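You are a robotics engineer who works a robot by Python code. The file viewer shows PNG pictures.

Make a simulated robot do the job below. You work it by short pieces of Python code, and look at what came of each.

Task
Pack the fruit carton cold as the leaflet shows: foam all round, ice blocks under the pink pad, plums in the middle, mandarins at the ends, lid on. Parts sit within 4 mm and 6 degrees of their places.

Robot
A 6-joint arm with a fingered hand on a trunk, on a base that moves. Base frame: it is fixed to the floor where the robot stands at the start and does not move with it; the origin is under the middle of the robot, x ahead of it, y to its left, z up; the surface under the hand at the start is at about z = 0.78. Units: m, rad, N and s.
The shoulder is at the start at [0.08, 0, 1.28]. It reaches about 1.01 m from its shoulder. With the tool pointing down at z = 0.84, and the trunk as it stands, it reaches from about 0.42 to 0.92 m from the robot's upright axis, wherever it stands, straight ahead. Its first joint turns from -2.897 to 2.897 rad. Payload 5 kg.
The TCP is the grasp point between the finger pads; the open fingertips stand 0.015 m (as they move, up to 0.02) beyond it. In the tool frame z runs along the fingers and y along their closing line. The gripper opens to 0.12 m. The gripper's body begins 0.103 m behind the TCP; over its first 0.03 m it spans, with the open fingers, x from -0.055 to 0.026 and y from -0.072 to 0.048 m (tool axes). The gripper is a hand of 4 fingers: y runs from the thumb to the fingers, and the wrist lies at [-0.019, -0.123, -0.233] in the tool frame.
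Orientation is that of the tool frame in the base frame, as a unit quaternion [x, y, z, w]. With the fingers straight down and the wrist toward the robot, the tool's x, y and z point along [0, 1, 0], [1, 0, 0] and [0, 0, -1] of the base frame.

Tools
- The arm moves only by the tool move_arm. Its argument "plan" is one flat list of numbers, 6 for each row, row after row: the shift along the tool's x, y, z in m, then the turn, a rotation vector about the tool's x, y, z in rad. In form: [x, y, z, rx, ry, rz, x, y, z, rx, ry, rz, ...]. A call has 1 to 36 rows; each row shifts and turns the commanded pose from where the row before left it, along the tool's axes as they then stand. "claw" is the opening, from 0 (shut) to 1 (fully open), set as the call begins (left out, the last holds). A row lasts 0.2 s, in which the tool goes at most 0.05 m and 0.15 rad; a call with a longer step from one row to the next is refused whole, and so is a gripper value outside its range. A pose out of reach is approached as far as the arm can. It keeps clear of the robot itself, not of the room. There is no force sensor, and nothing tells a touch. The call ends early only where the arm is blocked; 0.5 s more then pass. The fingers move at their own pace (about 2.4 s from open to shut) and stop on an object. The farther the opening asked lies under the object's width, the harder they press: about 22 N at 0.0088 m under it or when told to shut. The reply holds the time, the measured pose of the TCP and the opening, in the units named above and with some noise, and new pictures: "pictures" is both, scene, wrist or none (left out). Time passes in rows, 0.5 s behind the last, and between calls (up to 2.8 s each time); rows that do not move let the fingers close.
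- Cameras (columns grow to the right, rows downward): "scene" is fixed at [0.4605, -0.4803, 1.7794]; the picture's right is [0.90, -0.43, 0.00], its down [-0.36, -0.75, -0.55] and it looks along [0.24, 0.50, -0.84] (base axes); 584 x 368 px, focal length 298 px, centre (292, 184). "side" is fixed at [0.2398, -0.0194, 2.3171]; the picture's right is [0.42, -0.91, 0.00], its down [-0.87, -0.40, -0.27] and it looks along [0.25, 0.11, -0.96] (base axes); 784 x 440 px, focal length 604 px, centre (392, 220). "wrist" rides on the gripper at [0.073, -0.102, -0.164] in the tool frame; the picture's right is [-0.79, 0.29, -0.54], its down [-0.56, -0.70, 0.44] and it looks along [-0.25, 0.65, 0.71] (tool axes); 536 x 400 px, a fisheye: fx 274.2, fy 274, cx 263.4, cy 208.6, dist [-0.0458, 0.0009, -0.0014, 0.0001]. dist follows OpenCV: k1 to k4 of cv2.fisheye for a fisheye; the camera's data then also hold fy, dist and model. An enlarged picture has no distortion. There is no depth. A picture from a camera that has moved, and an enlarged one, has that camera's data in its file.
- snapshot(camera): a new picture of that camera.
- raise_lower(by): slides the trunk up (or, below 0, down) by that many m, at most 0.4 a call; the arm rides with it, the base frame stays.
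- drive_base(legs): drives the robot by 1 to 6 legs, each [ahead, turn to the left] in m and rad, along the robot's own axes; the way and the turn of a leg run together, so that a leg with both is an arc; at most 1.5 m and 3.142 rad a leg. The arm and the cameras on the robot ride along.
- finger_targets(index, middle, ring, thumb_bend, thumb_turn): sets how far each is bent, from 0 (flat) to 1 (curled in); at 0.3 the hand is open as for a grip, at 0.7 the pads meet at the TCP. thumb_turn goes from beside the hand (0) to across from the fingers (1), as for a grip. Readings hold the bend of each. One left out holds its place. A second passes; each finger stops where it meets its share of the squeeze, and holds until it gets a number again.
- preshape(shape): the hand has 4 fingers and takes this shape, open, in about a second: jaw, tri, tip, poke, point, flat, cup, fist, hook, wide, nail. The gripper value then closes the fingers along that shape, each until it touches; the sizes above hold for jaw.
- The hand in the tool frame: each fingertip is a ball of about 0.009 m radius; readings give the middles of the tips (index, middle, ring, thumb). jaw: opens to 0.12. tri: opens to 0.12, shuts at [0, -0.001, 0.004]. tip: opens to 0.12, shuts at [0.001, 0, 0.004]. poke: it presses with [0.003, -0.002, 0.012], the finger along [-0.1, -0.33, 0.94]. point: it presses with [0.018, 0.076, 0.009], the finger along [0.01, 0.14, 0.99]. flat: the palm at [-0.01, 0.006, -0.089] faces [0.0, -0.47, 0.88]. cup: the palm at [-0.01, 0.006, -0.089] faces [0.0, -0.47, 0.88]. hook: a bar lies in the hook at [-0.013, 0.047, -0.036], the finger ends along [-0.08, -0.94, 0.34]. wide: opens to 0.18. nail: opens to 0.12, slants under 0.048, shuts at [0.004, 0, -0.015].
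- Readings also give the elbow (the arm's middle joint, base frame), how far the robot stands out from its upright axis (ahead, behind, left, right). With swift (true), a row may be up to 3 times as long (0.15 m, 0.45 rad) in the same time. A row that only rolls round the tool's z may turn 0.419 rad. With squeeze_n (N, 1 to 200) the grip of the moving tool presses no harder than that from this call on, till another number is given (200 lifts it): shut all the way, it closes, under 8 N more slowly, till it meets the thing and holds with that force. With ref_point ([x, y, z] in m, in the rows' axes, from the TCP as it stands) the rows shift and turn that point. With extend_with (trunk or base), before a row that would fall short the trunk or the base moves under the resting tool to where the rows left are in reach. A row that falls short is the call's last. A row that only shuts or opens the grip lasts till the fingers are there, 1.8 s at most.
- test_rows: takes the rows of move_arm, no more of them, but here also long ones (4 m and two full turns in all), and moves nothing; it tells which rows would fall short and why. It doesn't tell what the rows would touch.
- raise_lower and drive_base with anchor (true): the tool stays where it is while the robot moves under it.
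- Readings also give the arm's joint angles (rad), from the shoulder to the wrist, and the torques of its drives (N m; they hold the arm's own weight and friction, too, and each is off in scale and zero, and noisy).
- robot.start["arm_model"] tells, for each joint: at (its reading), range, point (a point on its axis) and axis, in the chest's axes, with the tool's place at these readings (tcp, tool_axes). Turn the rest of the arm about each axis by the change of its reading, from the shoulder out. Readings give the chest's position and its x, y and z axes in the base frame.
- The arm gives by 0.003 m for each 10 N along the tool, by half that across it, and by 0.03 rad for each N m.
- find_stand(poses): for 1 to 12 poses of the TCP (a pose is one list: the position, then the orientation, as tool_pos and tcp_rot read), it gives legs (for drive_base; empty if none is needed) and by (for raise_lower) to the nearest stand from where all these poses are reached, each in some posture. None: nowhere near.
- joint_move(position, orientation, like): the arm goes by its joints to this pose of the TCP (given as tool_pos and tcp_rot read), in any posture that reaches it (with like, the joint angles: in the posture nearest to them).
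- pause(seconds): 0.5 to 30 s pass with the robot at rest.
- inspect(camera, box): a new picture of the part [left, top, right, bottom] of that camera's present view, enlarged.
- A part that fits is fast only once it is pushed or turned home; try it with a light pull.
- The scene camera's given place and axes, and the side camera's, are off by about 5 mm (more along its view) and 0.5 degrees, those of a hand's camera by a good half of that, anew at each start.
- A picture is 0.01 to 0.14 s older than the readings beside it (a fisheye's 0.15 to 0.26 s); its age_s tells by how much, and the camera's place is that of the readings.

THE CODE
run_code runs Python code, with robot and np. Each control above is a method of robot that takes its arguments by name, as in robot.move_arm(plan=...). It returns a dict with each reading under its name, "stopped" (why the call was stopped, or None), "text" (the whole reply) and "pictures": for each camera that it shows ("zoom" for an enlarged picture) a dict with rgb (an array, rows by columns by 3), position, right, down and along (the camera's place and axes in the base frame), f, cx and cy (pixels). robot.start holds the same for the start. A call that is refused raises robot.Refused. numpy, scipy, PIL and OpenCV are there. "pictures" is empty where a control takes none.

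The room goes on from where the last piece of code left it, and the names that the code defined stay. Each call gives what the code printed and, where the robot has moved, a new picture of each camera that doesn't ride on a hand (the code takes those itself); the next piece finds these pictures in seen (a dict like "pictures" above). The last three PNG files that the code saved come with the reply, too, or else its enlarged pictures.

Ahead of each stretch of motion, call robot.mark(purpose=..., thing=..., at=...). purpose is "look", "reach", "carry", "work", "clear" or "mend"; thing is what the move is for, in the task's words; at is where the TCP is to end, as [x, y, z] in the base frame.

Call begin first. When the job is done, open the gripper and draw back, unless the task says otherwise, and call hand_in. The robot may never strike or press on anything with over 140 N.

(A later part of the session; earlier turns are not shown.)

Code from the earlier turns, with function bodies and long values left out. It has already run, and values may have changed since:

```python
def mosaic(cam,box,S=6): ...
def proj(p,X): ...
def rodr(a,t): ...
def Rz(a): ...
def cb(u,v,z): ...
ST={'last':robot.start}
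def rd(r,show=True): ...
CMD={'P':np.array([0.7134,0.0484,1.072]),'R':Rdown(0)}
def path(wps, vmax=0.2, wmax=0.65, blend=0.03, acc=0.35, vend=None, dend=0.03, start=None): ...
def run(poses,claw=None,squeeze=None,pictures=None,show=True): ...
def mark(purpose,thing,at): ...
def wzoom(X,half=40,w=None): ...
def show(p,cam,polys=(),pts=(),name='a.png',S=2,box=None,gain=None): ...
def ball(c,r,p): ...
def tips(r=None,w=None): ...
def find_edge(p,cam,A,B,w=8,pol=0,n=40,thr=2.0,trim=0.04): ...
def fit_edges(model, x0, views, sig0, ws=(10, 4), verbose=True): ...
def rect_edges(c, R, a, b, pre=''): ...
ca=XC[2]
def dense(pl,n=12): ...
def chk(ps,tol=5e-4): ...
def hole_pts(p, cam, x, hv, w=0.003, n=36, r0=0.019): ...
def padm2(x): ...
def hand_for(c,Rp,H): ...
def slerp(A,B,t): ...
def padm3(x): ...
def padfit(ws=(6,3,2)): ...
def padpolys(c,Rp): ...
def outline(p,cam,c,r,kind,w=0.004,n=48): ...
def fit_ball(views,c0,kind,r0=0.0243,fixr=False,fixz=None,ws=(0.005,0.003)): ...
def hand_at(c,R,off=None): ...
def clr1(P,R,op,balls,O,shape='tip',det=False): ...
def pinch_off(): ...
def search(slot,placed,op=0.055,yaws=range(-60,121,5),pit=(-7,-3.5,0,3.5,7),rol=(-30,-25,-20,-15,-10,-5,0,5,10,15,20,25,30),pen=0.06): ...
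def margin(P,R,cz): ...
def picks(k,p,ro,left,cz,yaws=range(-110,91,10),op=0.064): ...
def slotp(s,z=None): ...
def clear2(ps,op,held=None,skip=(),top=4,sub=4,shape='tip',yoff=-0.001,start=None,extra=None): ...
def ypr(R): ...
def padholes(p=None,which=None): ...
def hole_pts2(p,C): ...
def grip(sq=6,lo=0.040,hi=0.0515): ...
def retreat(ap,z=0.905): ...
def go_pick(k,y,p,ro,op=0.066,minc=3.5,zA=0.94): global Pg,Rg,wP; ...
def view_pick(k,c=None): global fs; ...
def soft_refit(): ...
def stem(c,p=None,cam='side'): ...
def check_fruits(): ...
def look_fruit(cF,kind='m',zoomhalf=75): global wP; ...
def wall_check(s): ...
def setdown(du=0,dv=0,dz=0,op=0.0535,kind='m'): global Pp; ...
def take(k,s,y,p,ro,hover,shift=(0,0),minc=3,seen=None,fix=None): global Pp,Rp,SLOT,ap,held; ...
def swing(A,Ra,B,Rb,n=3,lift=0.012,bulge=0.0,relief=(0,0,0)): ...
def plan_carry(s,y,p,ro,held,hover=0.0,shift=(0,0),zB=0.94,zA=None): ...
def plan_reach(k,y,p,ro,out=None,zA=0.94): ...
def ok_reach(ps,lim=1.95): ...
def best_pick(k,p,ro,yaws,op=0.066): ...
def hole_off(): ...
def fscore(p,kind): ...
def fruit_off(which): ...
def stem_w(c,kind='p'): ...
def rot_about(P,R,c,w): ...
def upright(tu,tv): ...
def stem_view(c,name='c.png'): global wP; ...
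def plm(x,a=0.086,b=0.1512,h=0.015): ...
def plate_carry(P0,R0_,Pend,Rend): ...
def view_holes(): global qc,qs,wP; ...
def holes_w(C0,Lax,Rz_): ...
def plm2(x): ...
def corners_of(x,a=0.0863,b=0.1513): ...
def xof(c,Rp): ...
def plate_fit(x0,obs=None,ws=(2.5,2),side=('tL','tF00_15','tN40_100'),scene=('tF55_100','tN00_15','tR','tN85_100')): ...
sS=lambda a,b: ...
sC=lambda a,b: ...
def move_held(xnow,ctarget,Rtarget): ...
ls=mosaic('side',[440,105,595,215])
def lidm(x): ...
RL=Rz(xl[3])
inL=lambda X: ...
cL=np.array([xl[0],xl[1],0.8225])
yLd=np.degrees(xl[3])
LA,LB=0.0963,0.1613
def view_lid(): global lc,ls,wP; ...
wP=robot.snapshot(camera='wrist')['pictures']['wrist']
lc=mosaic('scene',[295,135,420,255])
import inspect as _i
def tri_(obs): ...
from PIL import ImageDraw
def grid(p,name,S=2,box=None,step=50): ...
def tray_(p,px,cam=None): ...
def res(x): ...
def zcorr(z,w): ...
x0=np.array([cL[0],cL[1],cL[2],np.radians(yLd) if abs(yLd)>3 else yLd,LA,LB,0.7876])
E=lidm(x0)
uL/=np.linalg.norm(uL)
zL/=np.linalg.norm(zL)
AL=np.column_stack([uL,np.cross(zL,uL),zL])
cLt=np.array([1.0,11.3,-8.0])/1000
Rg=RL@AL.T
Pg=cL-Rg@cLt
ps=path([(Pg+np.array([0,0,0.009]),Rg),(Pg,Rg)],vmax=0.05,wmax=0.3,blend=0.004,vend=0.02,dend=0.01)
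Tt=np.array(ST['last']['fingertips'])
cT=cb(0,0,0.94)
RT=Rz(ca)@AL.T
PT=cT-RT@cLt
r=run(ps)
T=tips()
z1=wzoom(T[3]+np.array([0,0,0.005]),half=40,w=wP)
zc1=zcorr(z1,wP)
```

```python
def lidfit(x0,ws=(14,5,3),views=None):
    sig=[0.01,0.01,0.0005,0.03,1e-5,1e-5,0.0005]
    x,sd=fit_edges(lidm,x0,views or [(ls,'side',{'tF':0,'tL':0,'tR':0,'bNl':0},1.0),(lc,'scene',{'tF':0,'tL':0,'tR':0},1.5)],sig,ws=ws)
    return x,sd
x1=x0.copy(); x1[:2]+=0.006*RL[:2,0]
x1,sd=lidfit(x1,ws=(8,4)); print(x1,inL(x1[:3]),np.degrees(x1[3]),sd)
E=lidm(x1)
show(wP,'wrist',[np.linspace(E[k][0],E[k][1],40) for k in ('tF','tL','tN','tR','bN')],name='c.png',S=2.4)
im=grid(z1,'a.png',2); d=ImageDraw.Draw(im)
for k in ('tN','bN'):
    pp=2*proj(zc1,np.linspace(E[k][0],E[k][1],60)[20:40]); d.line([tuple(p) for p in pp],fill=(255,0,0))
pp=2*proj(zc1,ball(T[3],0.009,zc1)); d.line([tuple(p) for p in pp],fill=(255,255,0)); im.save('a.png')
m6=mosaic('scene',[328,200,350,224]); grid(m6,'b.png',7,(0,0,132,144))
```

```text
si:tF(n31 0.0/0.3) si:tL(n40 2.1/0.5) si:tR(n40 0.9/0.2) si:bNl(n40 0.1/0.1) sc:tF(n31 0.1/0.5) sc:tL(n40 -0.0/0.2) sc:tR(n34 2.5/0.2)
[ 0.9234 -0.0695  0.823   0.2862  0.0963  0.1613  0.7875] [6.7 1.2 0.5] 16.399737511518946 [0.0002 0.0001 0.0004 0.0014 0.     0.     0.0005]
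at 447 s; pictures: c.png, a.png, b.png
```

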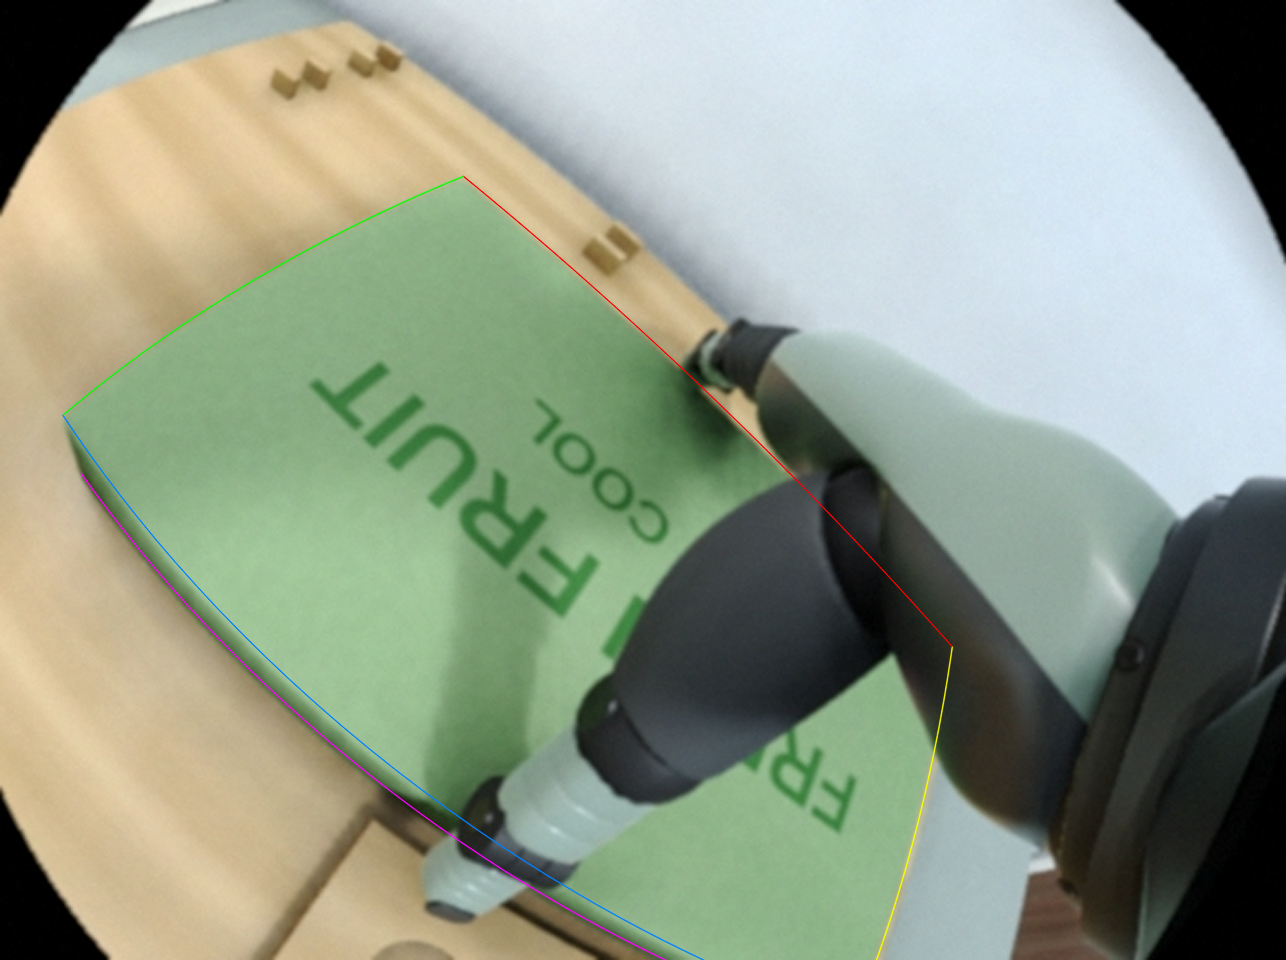

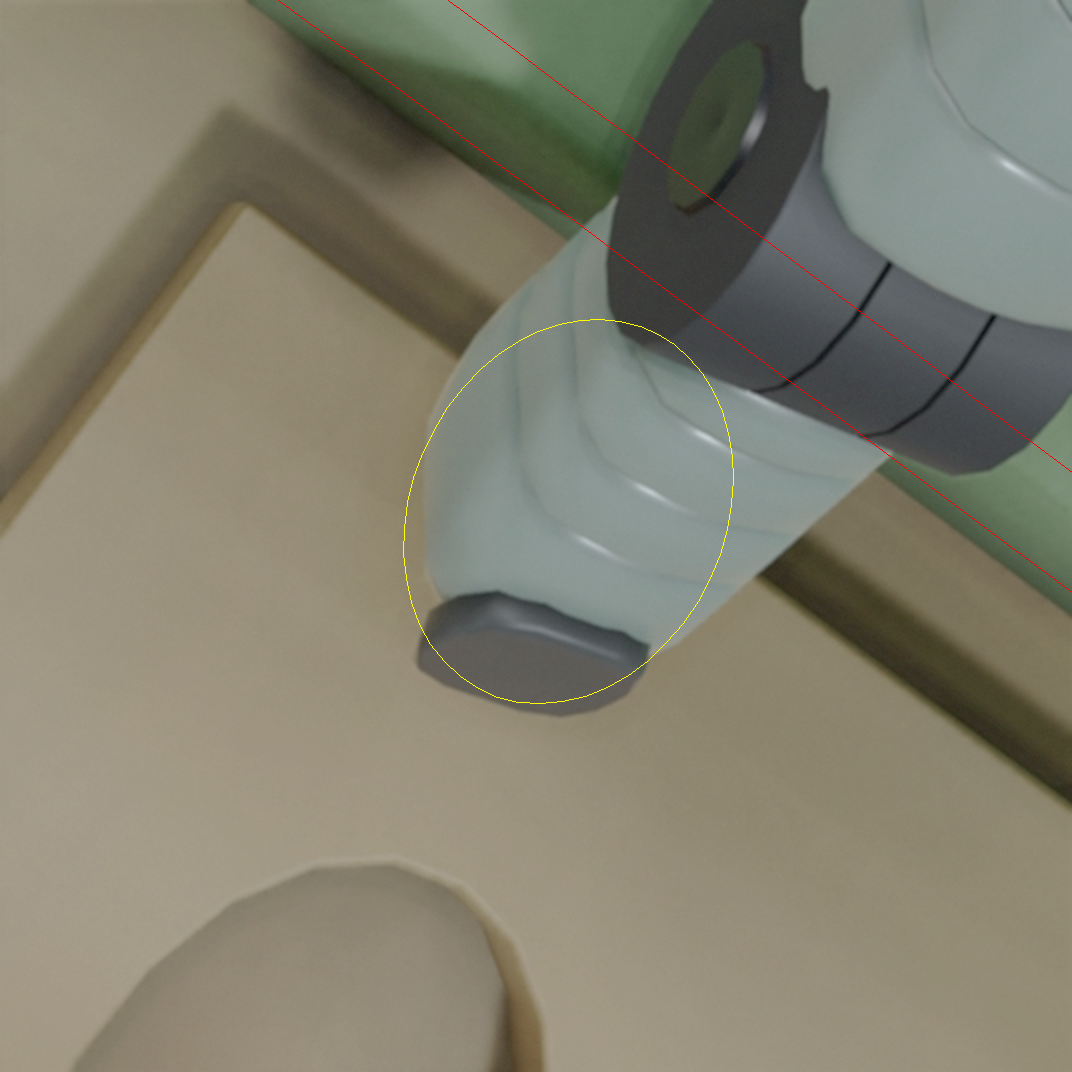

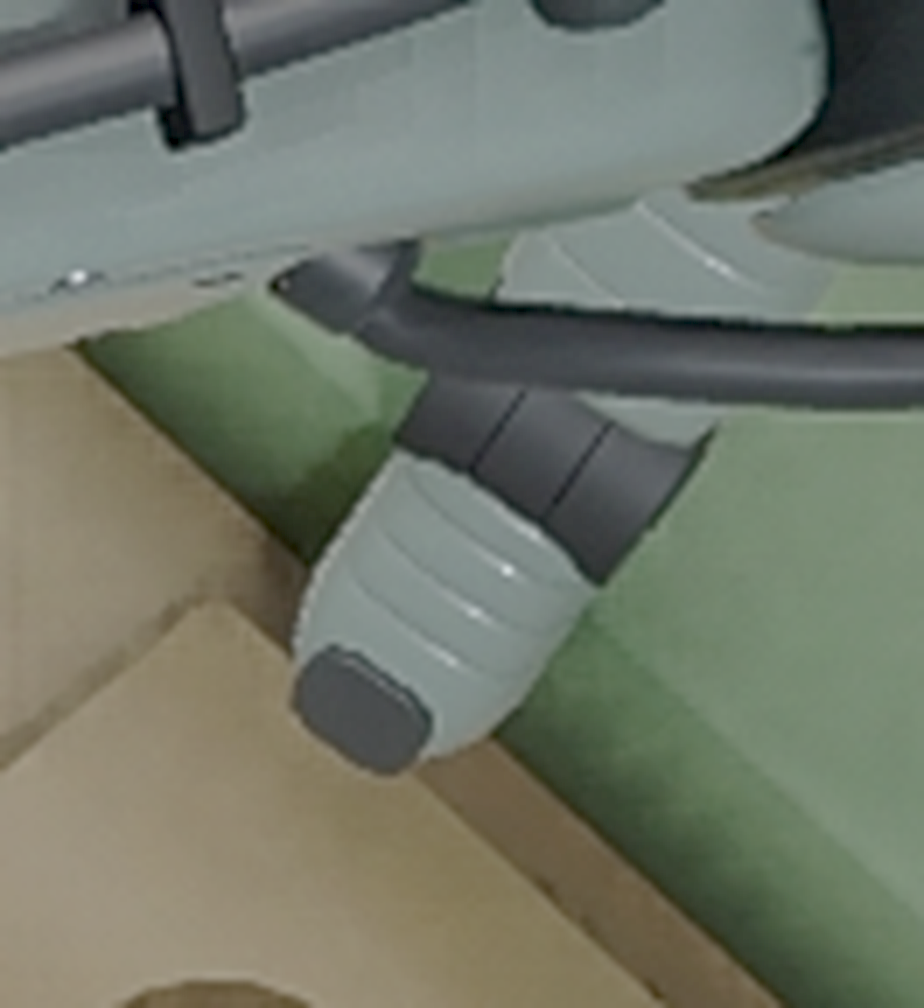

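```python
cL_old=cL.copy(); cL=np.array([x1[0],x1[1],0.8227]); RL=Rz(x1[3]); yLd=np.degrees(x1[3])
print(ST['last']['joint torques'])
Pg2=Pg+0.0045*RL[:,0]-0.001*RL[:,1]+np.array([0,0,0.0005])
mark('reach','lid',Pg2)
r=run(path([(Pg2,Rg)],vmax=0.012))
print(r['bend'],np.round(1000*np.array(r['fingertips']),1).tolist(), r['joint torques'])
print([list(map(float,inL(t))) for t in tips()])
```

```text
[0.87, 18.36, -1.53, 9.46, 1.57, 0.67, 0.09]
t=447.8 stopped None pos [ 0.9128 -0.0765  0.8148] yaw 25.42 z [-0.0166 -0.0037 -0.9999] w 0.191
   off cmd mm [ 0.7  1.6 -0.4] deg [ 0.08 -0.05 -0.2 ]
[0.04, 0.0, 0.03, 0.04, 0.89] [[13.8, 109.3, -23.6], [-14.4, 126.8, -23.9], [-41.0, 112.8, -26.1], [17.1, -95.4, -10.5]] [0.07, 19.03, -1.54, 9.59, 1.59, 0.74, 0.1]
[[94.0, 27.0, 13.9], [115.7, 1.9, 13.8], [106.1, -26.6, 16.2], [-108.9, -1.8, 4.2]]
at 448 s; pictures: scene, side
```

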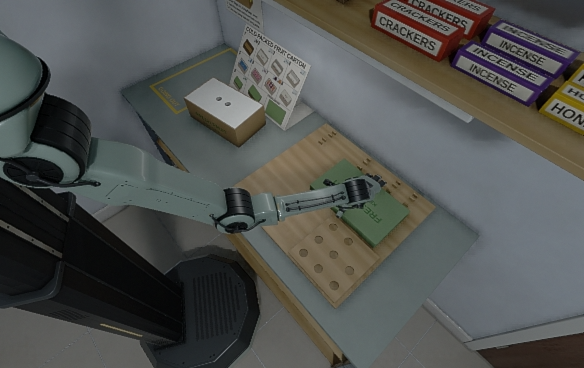

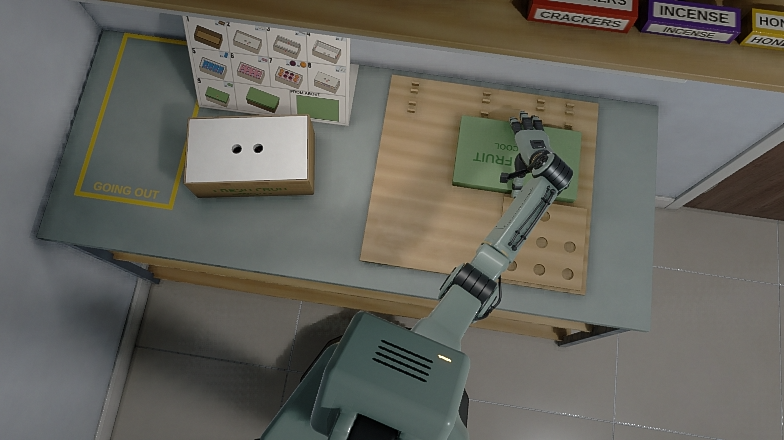

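```python
mark('reach','lid',Pg2)
def fr(r): print(r['bend'],np.round(1000*np.array(r['fingertips']),1).tolist(),'| lid',[list(map(float,inL(t))) for t in tips(r)[[1,3]]], r['joint torques'][1:6])
r=rd(robot.finger_targets(middle=0.3,thumb_bend=0.035)); fr(r)
for k in range(4):
    b0=np.array(r['fingertips']); r=rd(robot.pause(seconds=0.5),show=False); fr(r)
    if np.abs(np.array(r['fingertips'])-b0).max()<0.0004: break
view_lid()
```

```text
t=449.1 stopped None pos [ 0.9129 -0.0759  0.8162] yaw 25.48 z [-0.0138 -0.0031 -0.9999] w 0.1903
[0.04, 0.08, 0.03, 0.07, 0.93] [[13.8, 109.3, -23.6], [-15.3, 114.0, -9.8], [-41.0, 112.8, -26.1], [16.5, -94.9, -9.3]] | lid [[103.2, -0.3, 1.7], [-108.1, -1.9, 4.2]] [15.88, -1.71, 8.26, 0.51, 0.35]
[0.04, 0.08, 0.03, 0.04, 0.89] [[13.8, 109.3, -23.6], [-14.9, 112.4, -10.0], [-41.0, 112.8, -26.1], [16.5, -94.9, -9.3]] | lid [[101.6, -0.3, 2.1], [-108.0, -2.0, 4.0]] [16.29, -1.5, 8.15, 0.46, 0.5]
[0.04, 0.07, 0.03, 0.04, 0.91] [[13.8, 109.3, -23.6], [-15.8, 114.3, -10.2], [-41.0, 112.8, -26.1], [13.9, -95.3, -9.6]] | lid [[103.6, -1.2, 1.9], [-108.1, -4.4, 4.6]] [16.09, -1.55, 7.93, 0.54, 0.48]
[0.04, 0.08, 0.03, 0.03, 0.94] [[13.8, 109.3, -23.6], [-15.8, 114.3, -10.2], [-41.0, 112.8, -26.1], [10.0, -95.4, -9.9]] | lid [[103.3, -1.1, 1.9], [-107.9, -8.1, 4.9]] [15.85, -1.26, 8.13, 0.58, 0.68]
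[0.04, 0.08, 0.03, 0.04, 0.95] [[13.8, 109.3, -23.6], [-15.5, 113.3, -9.3], [-41.0, 112.8, -26.1], [7.5, -96.2, -10.2]] | lid [[102.3, -1.1, 1.7], [-108.2, -10.8, 5.3]] [16.59, -1.24, 8.11, 0.24, 0.58]
tips in lid frame [[94.0, 27.3, 16.1], [102.3, -1.1, 1.7], [106.0, -26.3, 18.5], [-108.2, -10.8, 5.3]]
at 451 s; pictures: scene, side, a.png, b.png, c.png
```

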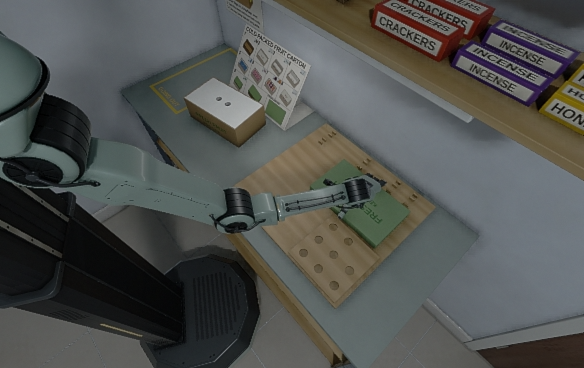

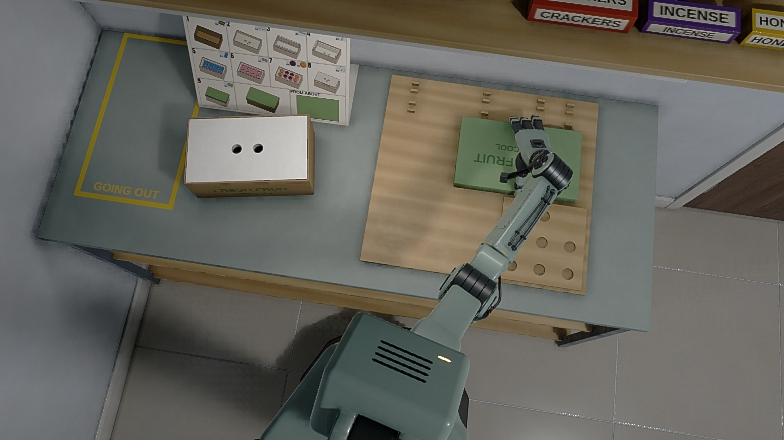

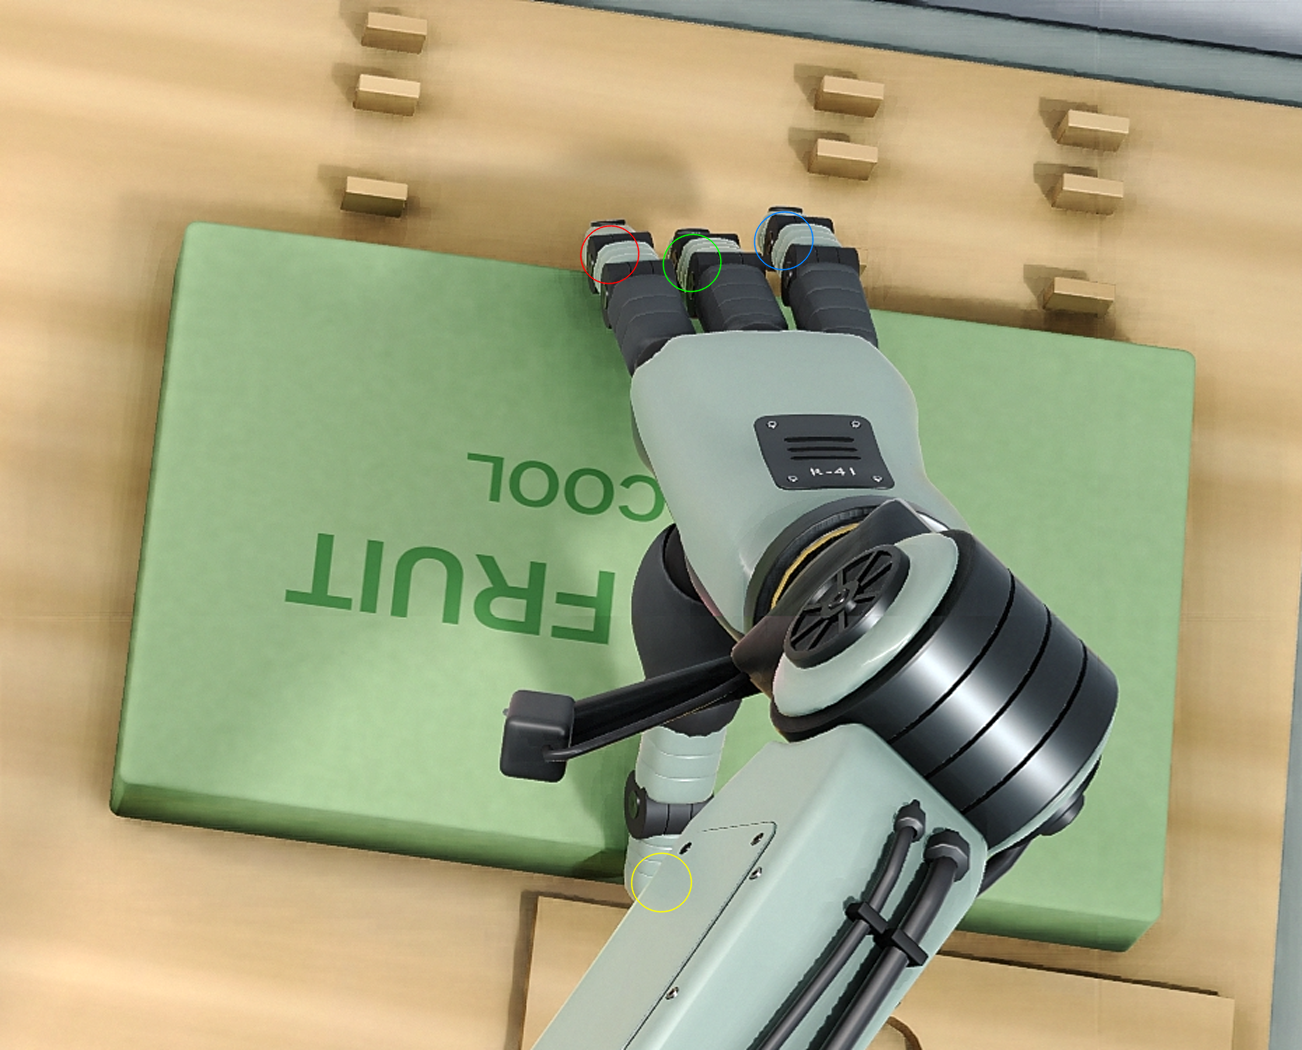

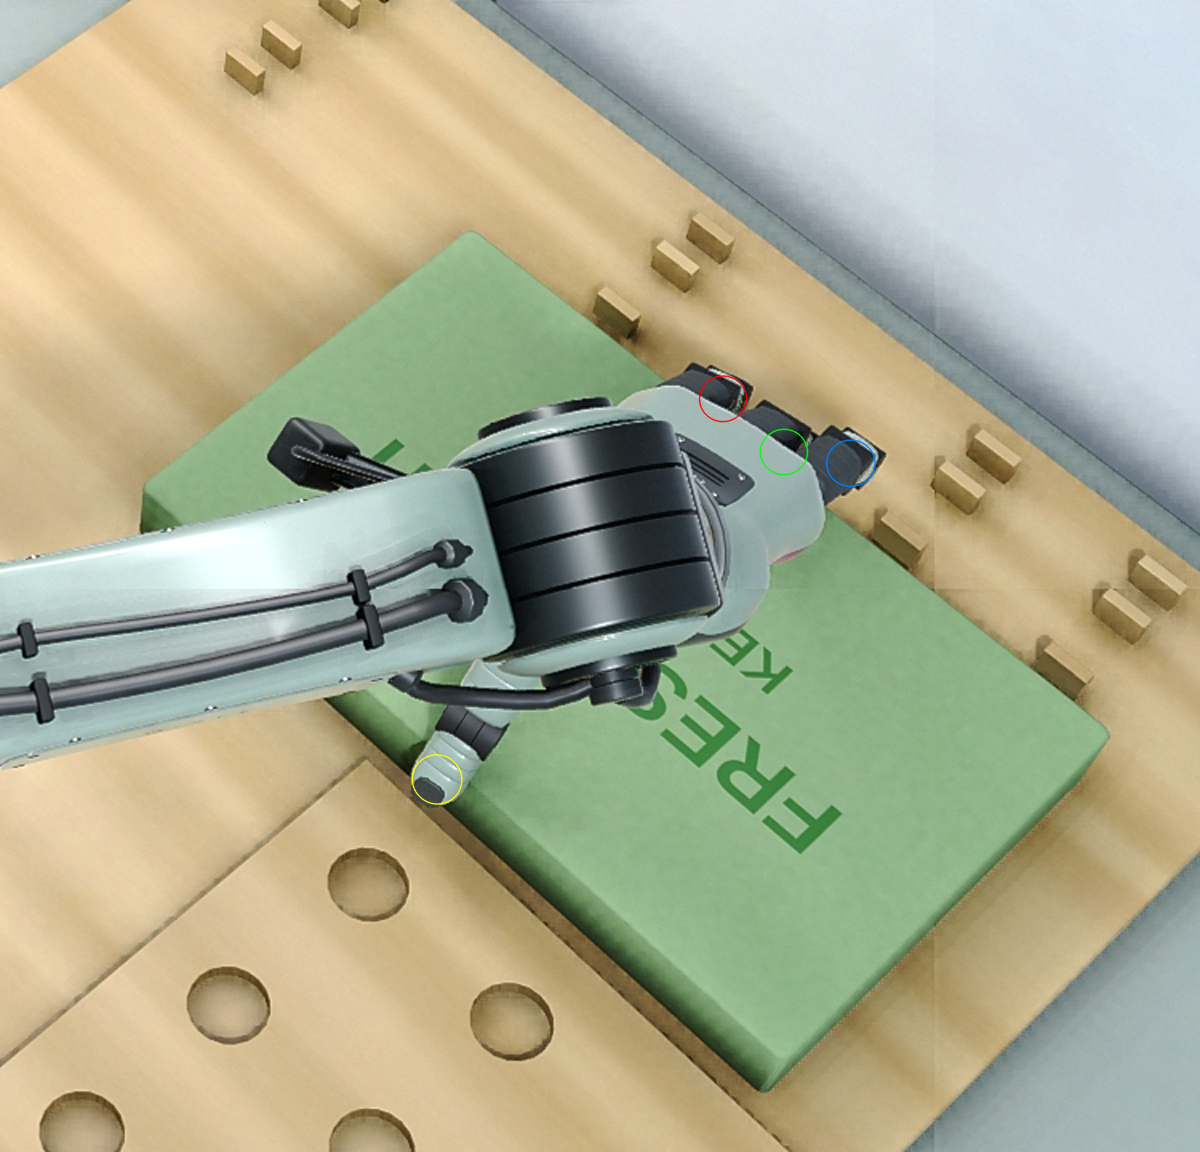

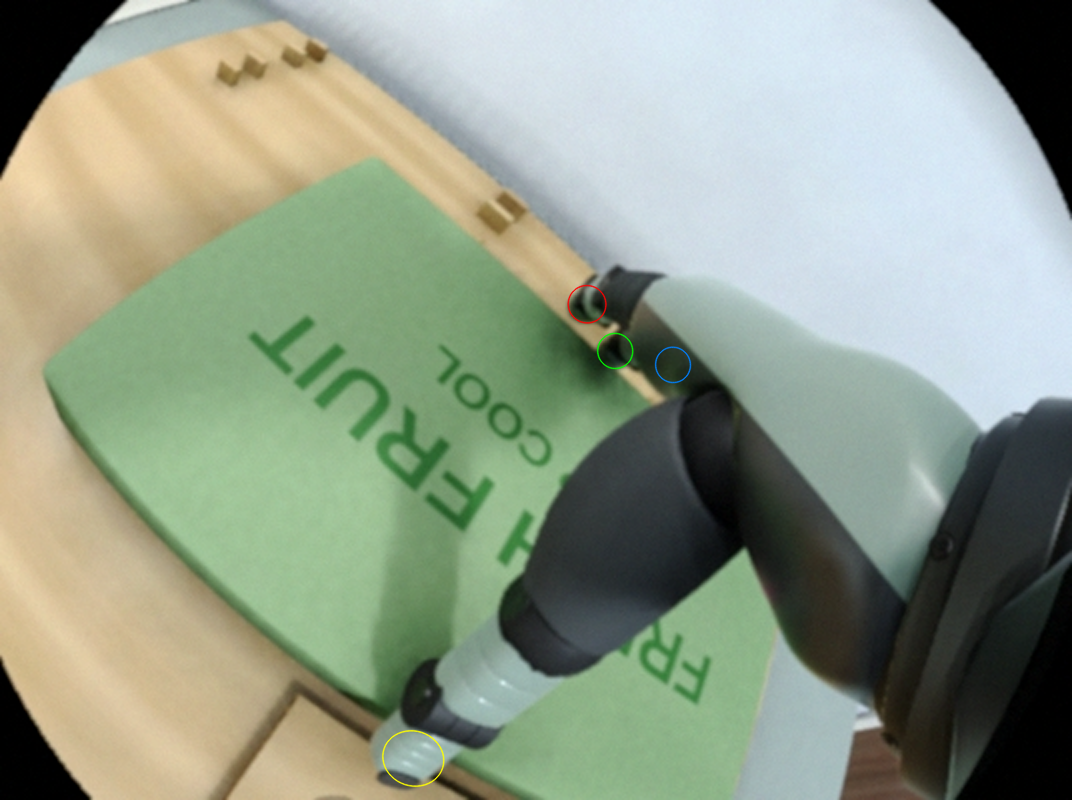

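```python
for k in range(3):
    b0=np.array(r['fingertips']); r=rd(robot.pause(seconds=0.5),show=False); fr(r)
    if np.abs(np.array(r['fingertips'])-b0).max()<0.0004: break
view_lid()
x2=x1.copy(); x2[:2]+=-0.0025*RL[:2,0]-0.002*RL[:2,1]; x2[3]+=0.008
x2,sd=lidfit(x2,ws=(10,4)); print(x2,inL(x2[:3]),np.degrees(x2[3]))
```

```text
[0.04, 0.08, 0.03, 0.05, 0.98] [[13.8, 109.3, -23.6], [-15.5, 113.3, -9.3], [-41.0, 112.8, -26.1], [7.1, -96.1, -11.5]] | lid [[102.4, -1.3, 1.5], [-107.9, -10.9, 6.7]] [16.75, -1.8, 7.6, 0.54, 0.57]
[0.04, 0.08, 0.03, 0.05, 0.98] [[13.8, 109.3, -23.6], [-15.5, 113.3, -9.3], [-41.0, 112.8, -26.1], [7.1, -96.1, -11.5]] | lid [[102.4, -1.3, 1.5], [-107.9, -10.9, 6.7]] [16.42, -1.26, 7.38, 0.48, 0.49]
tips in lid frame [[94.2, 27.1, 15.8], [102.4, -1.3, 1.5], [106.1, -26.5, 18.3], [-107.9, -10.9, 6.7]]
si:tF(n32 0.0/0.4) si:tL(n40 1.9/0.2) si:tR(n40 0.8/0.3) si:bNl(n40 -0.0/0.1) sc:tF(n30 -0.0/0.4) sc:tL(n40 -0.1/0.1) sc:tR(n33 2.5/0.3)
[ 0.9236 -0.0722  0.8231  0.2964  0.0963  0.1613  0.7875] [-0.6 -2.6  0.4] 16.98511771179691
at 452 s; pictures: scene, side, a.png, b.png, c.png
```

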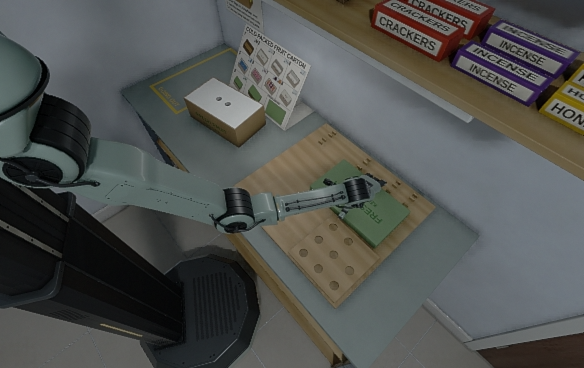

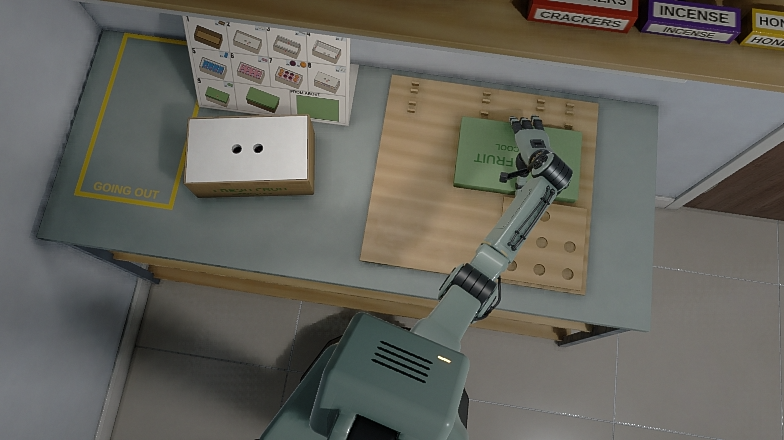

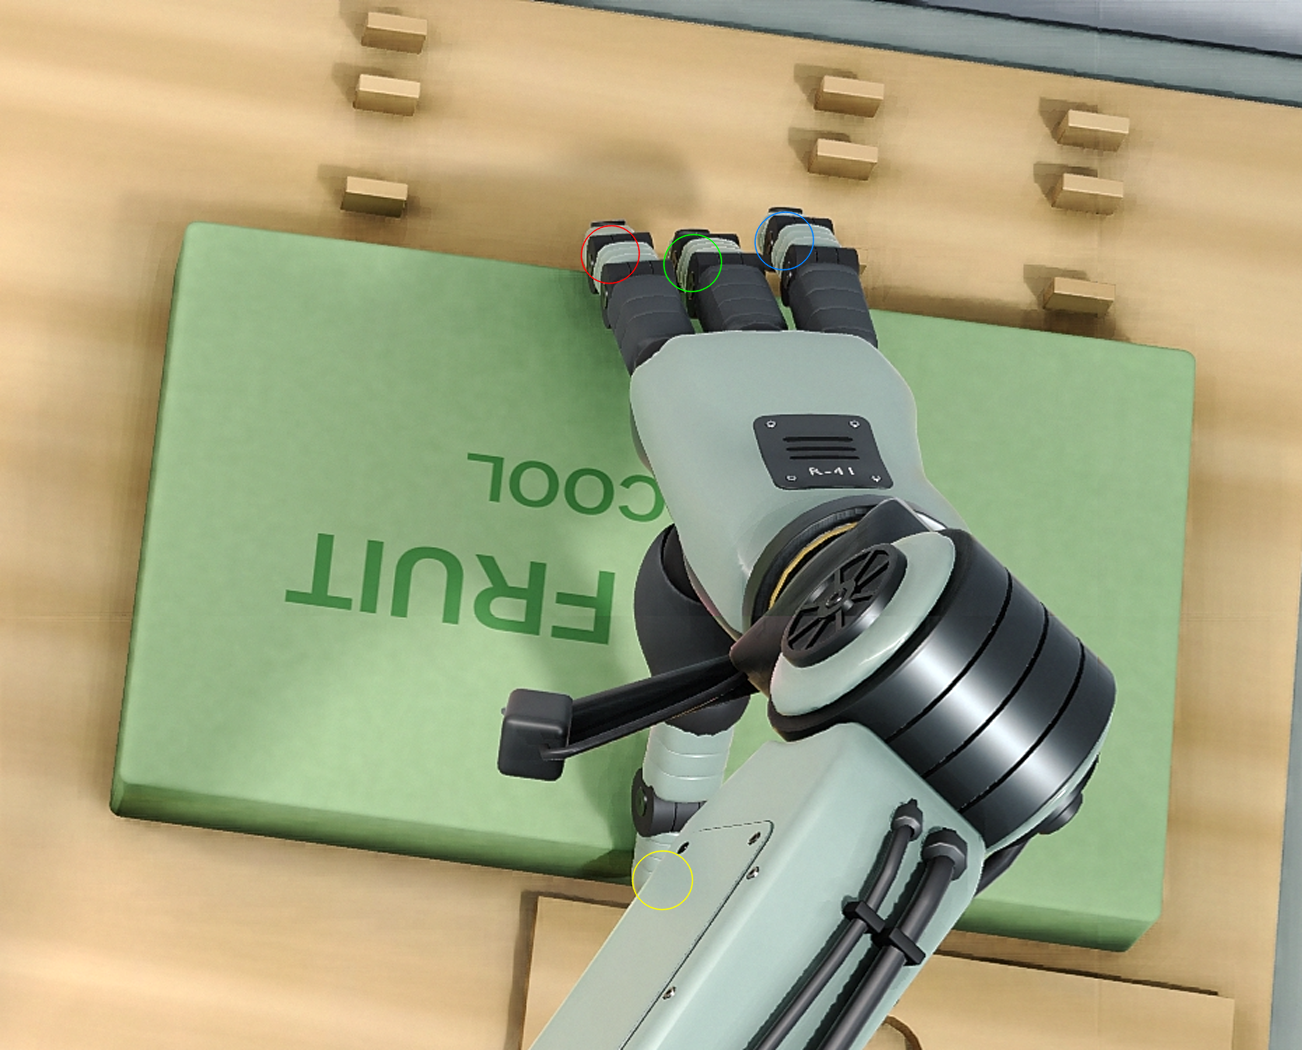

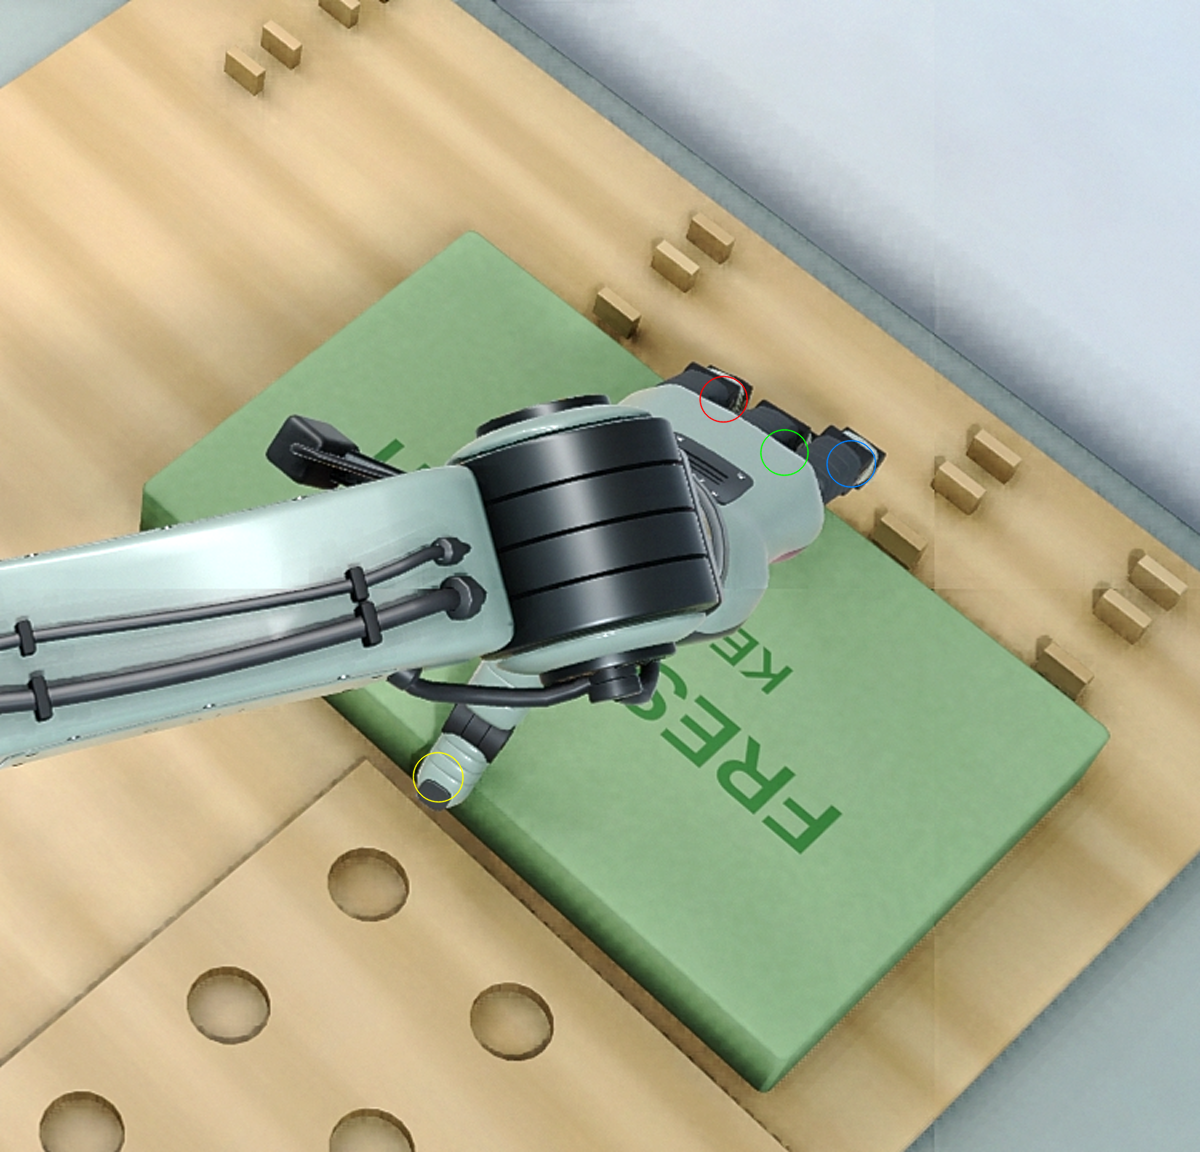

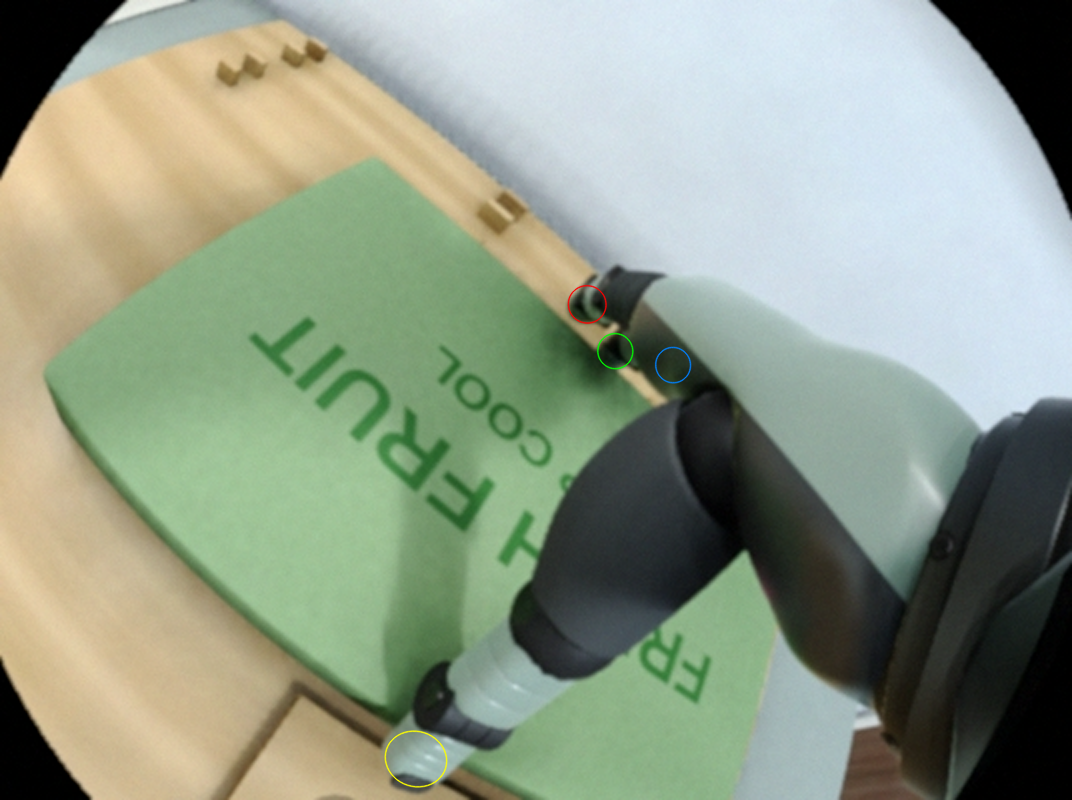

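```python
cL=np.array([x2[0],x2[1],0.8227]); RL=Rz(x2[3]); yLd=np.degrees(x2[3])
def fr(r): print(r['bend'],np.round(1000*np.array(r['fingertips']),1).tolist(),'\n    lid',[list(map(float,inL(t))) for t in tips(r)], r['joint torques'][1:6])
r=rd(robot.finger_targets(index=0.085,ring=0.105)); fr(r)
piv=tips()[1]; dR=rodr(RL[:,1],-0.0035/0.205)
Pn=piv+dR@(CMD['P']-piv); Rn=dR@CMD['R']
print('thumb moves',1000*(piv+dR@(tips()[3]-piv)-tips()[3]))
r=run(path([(Pn,Rn)],vmax=0.01,wmax=0.03)); fr(r)
view_lid()
```

```text
t=453.4 stopped None pos [ 0.91   -0.0771  0.8177] yaw 24.91 z [-0.0209 -0.0104 -0.9997] w 0.185
[0.06, 0.07, 0.09, 0.05, 0.99] [[12.8, 105.5, -19.2], [-16.3, 114.9, -10.8], [-39.6, 105.4, -17.1], [-3.6, -93.3, -8.6]] 
    lid [[88.7, 26.5, 11.7], [101.9, -1.0, 3.1], [95.8, -25.4, 9.7], [-106.1, -17.2, 5.8]] [17.46, -1.42, 8.16, 0.78, 1.49]
thumb moves [-0.0142 -0.0043 -3.5507]
t=454.5 stopped None pos [ 0.9105 -0.077   0.8175] yaw 24.65 z [-0.0014 -0.0133 -0.9999] w 0.1835
   off cmd mm [-1.8  1.   4.3] deg [-0.75  0.01 -0.96]
[0.09, 0.07, 0.09, 0.0, 1.0] [[12.5, 103.8, -16.9], [-15.5, 114.0, -9.9], [-40.1, 104.1, -15.8], [-8.3, -93.8, -10.9]] 
    lid [[87.4, 25.6, 10.8], [101.2, -0.8, 4.1], [94.7, -26.5, 10.3], [-105.7, -21.4, 6.4]] [15.74, -1.65, 6.62, 0.4, 1.33]
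tips in lid frame [[87.4, 25.6, 10.8], [101.2, -0.8, 4.1], [94.7, -26.5, 10.3], [-105.7, -21.4, 6.4]]
at 454 s; pictures: scene, side, a.png, b.png, c.png
```

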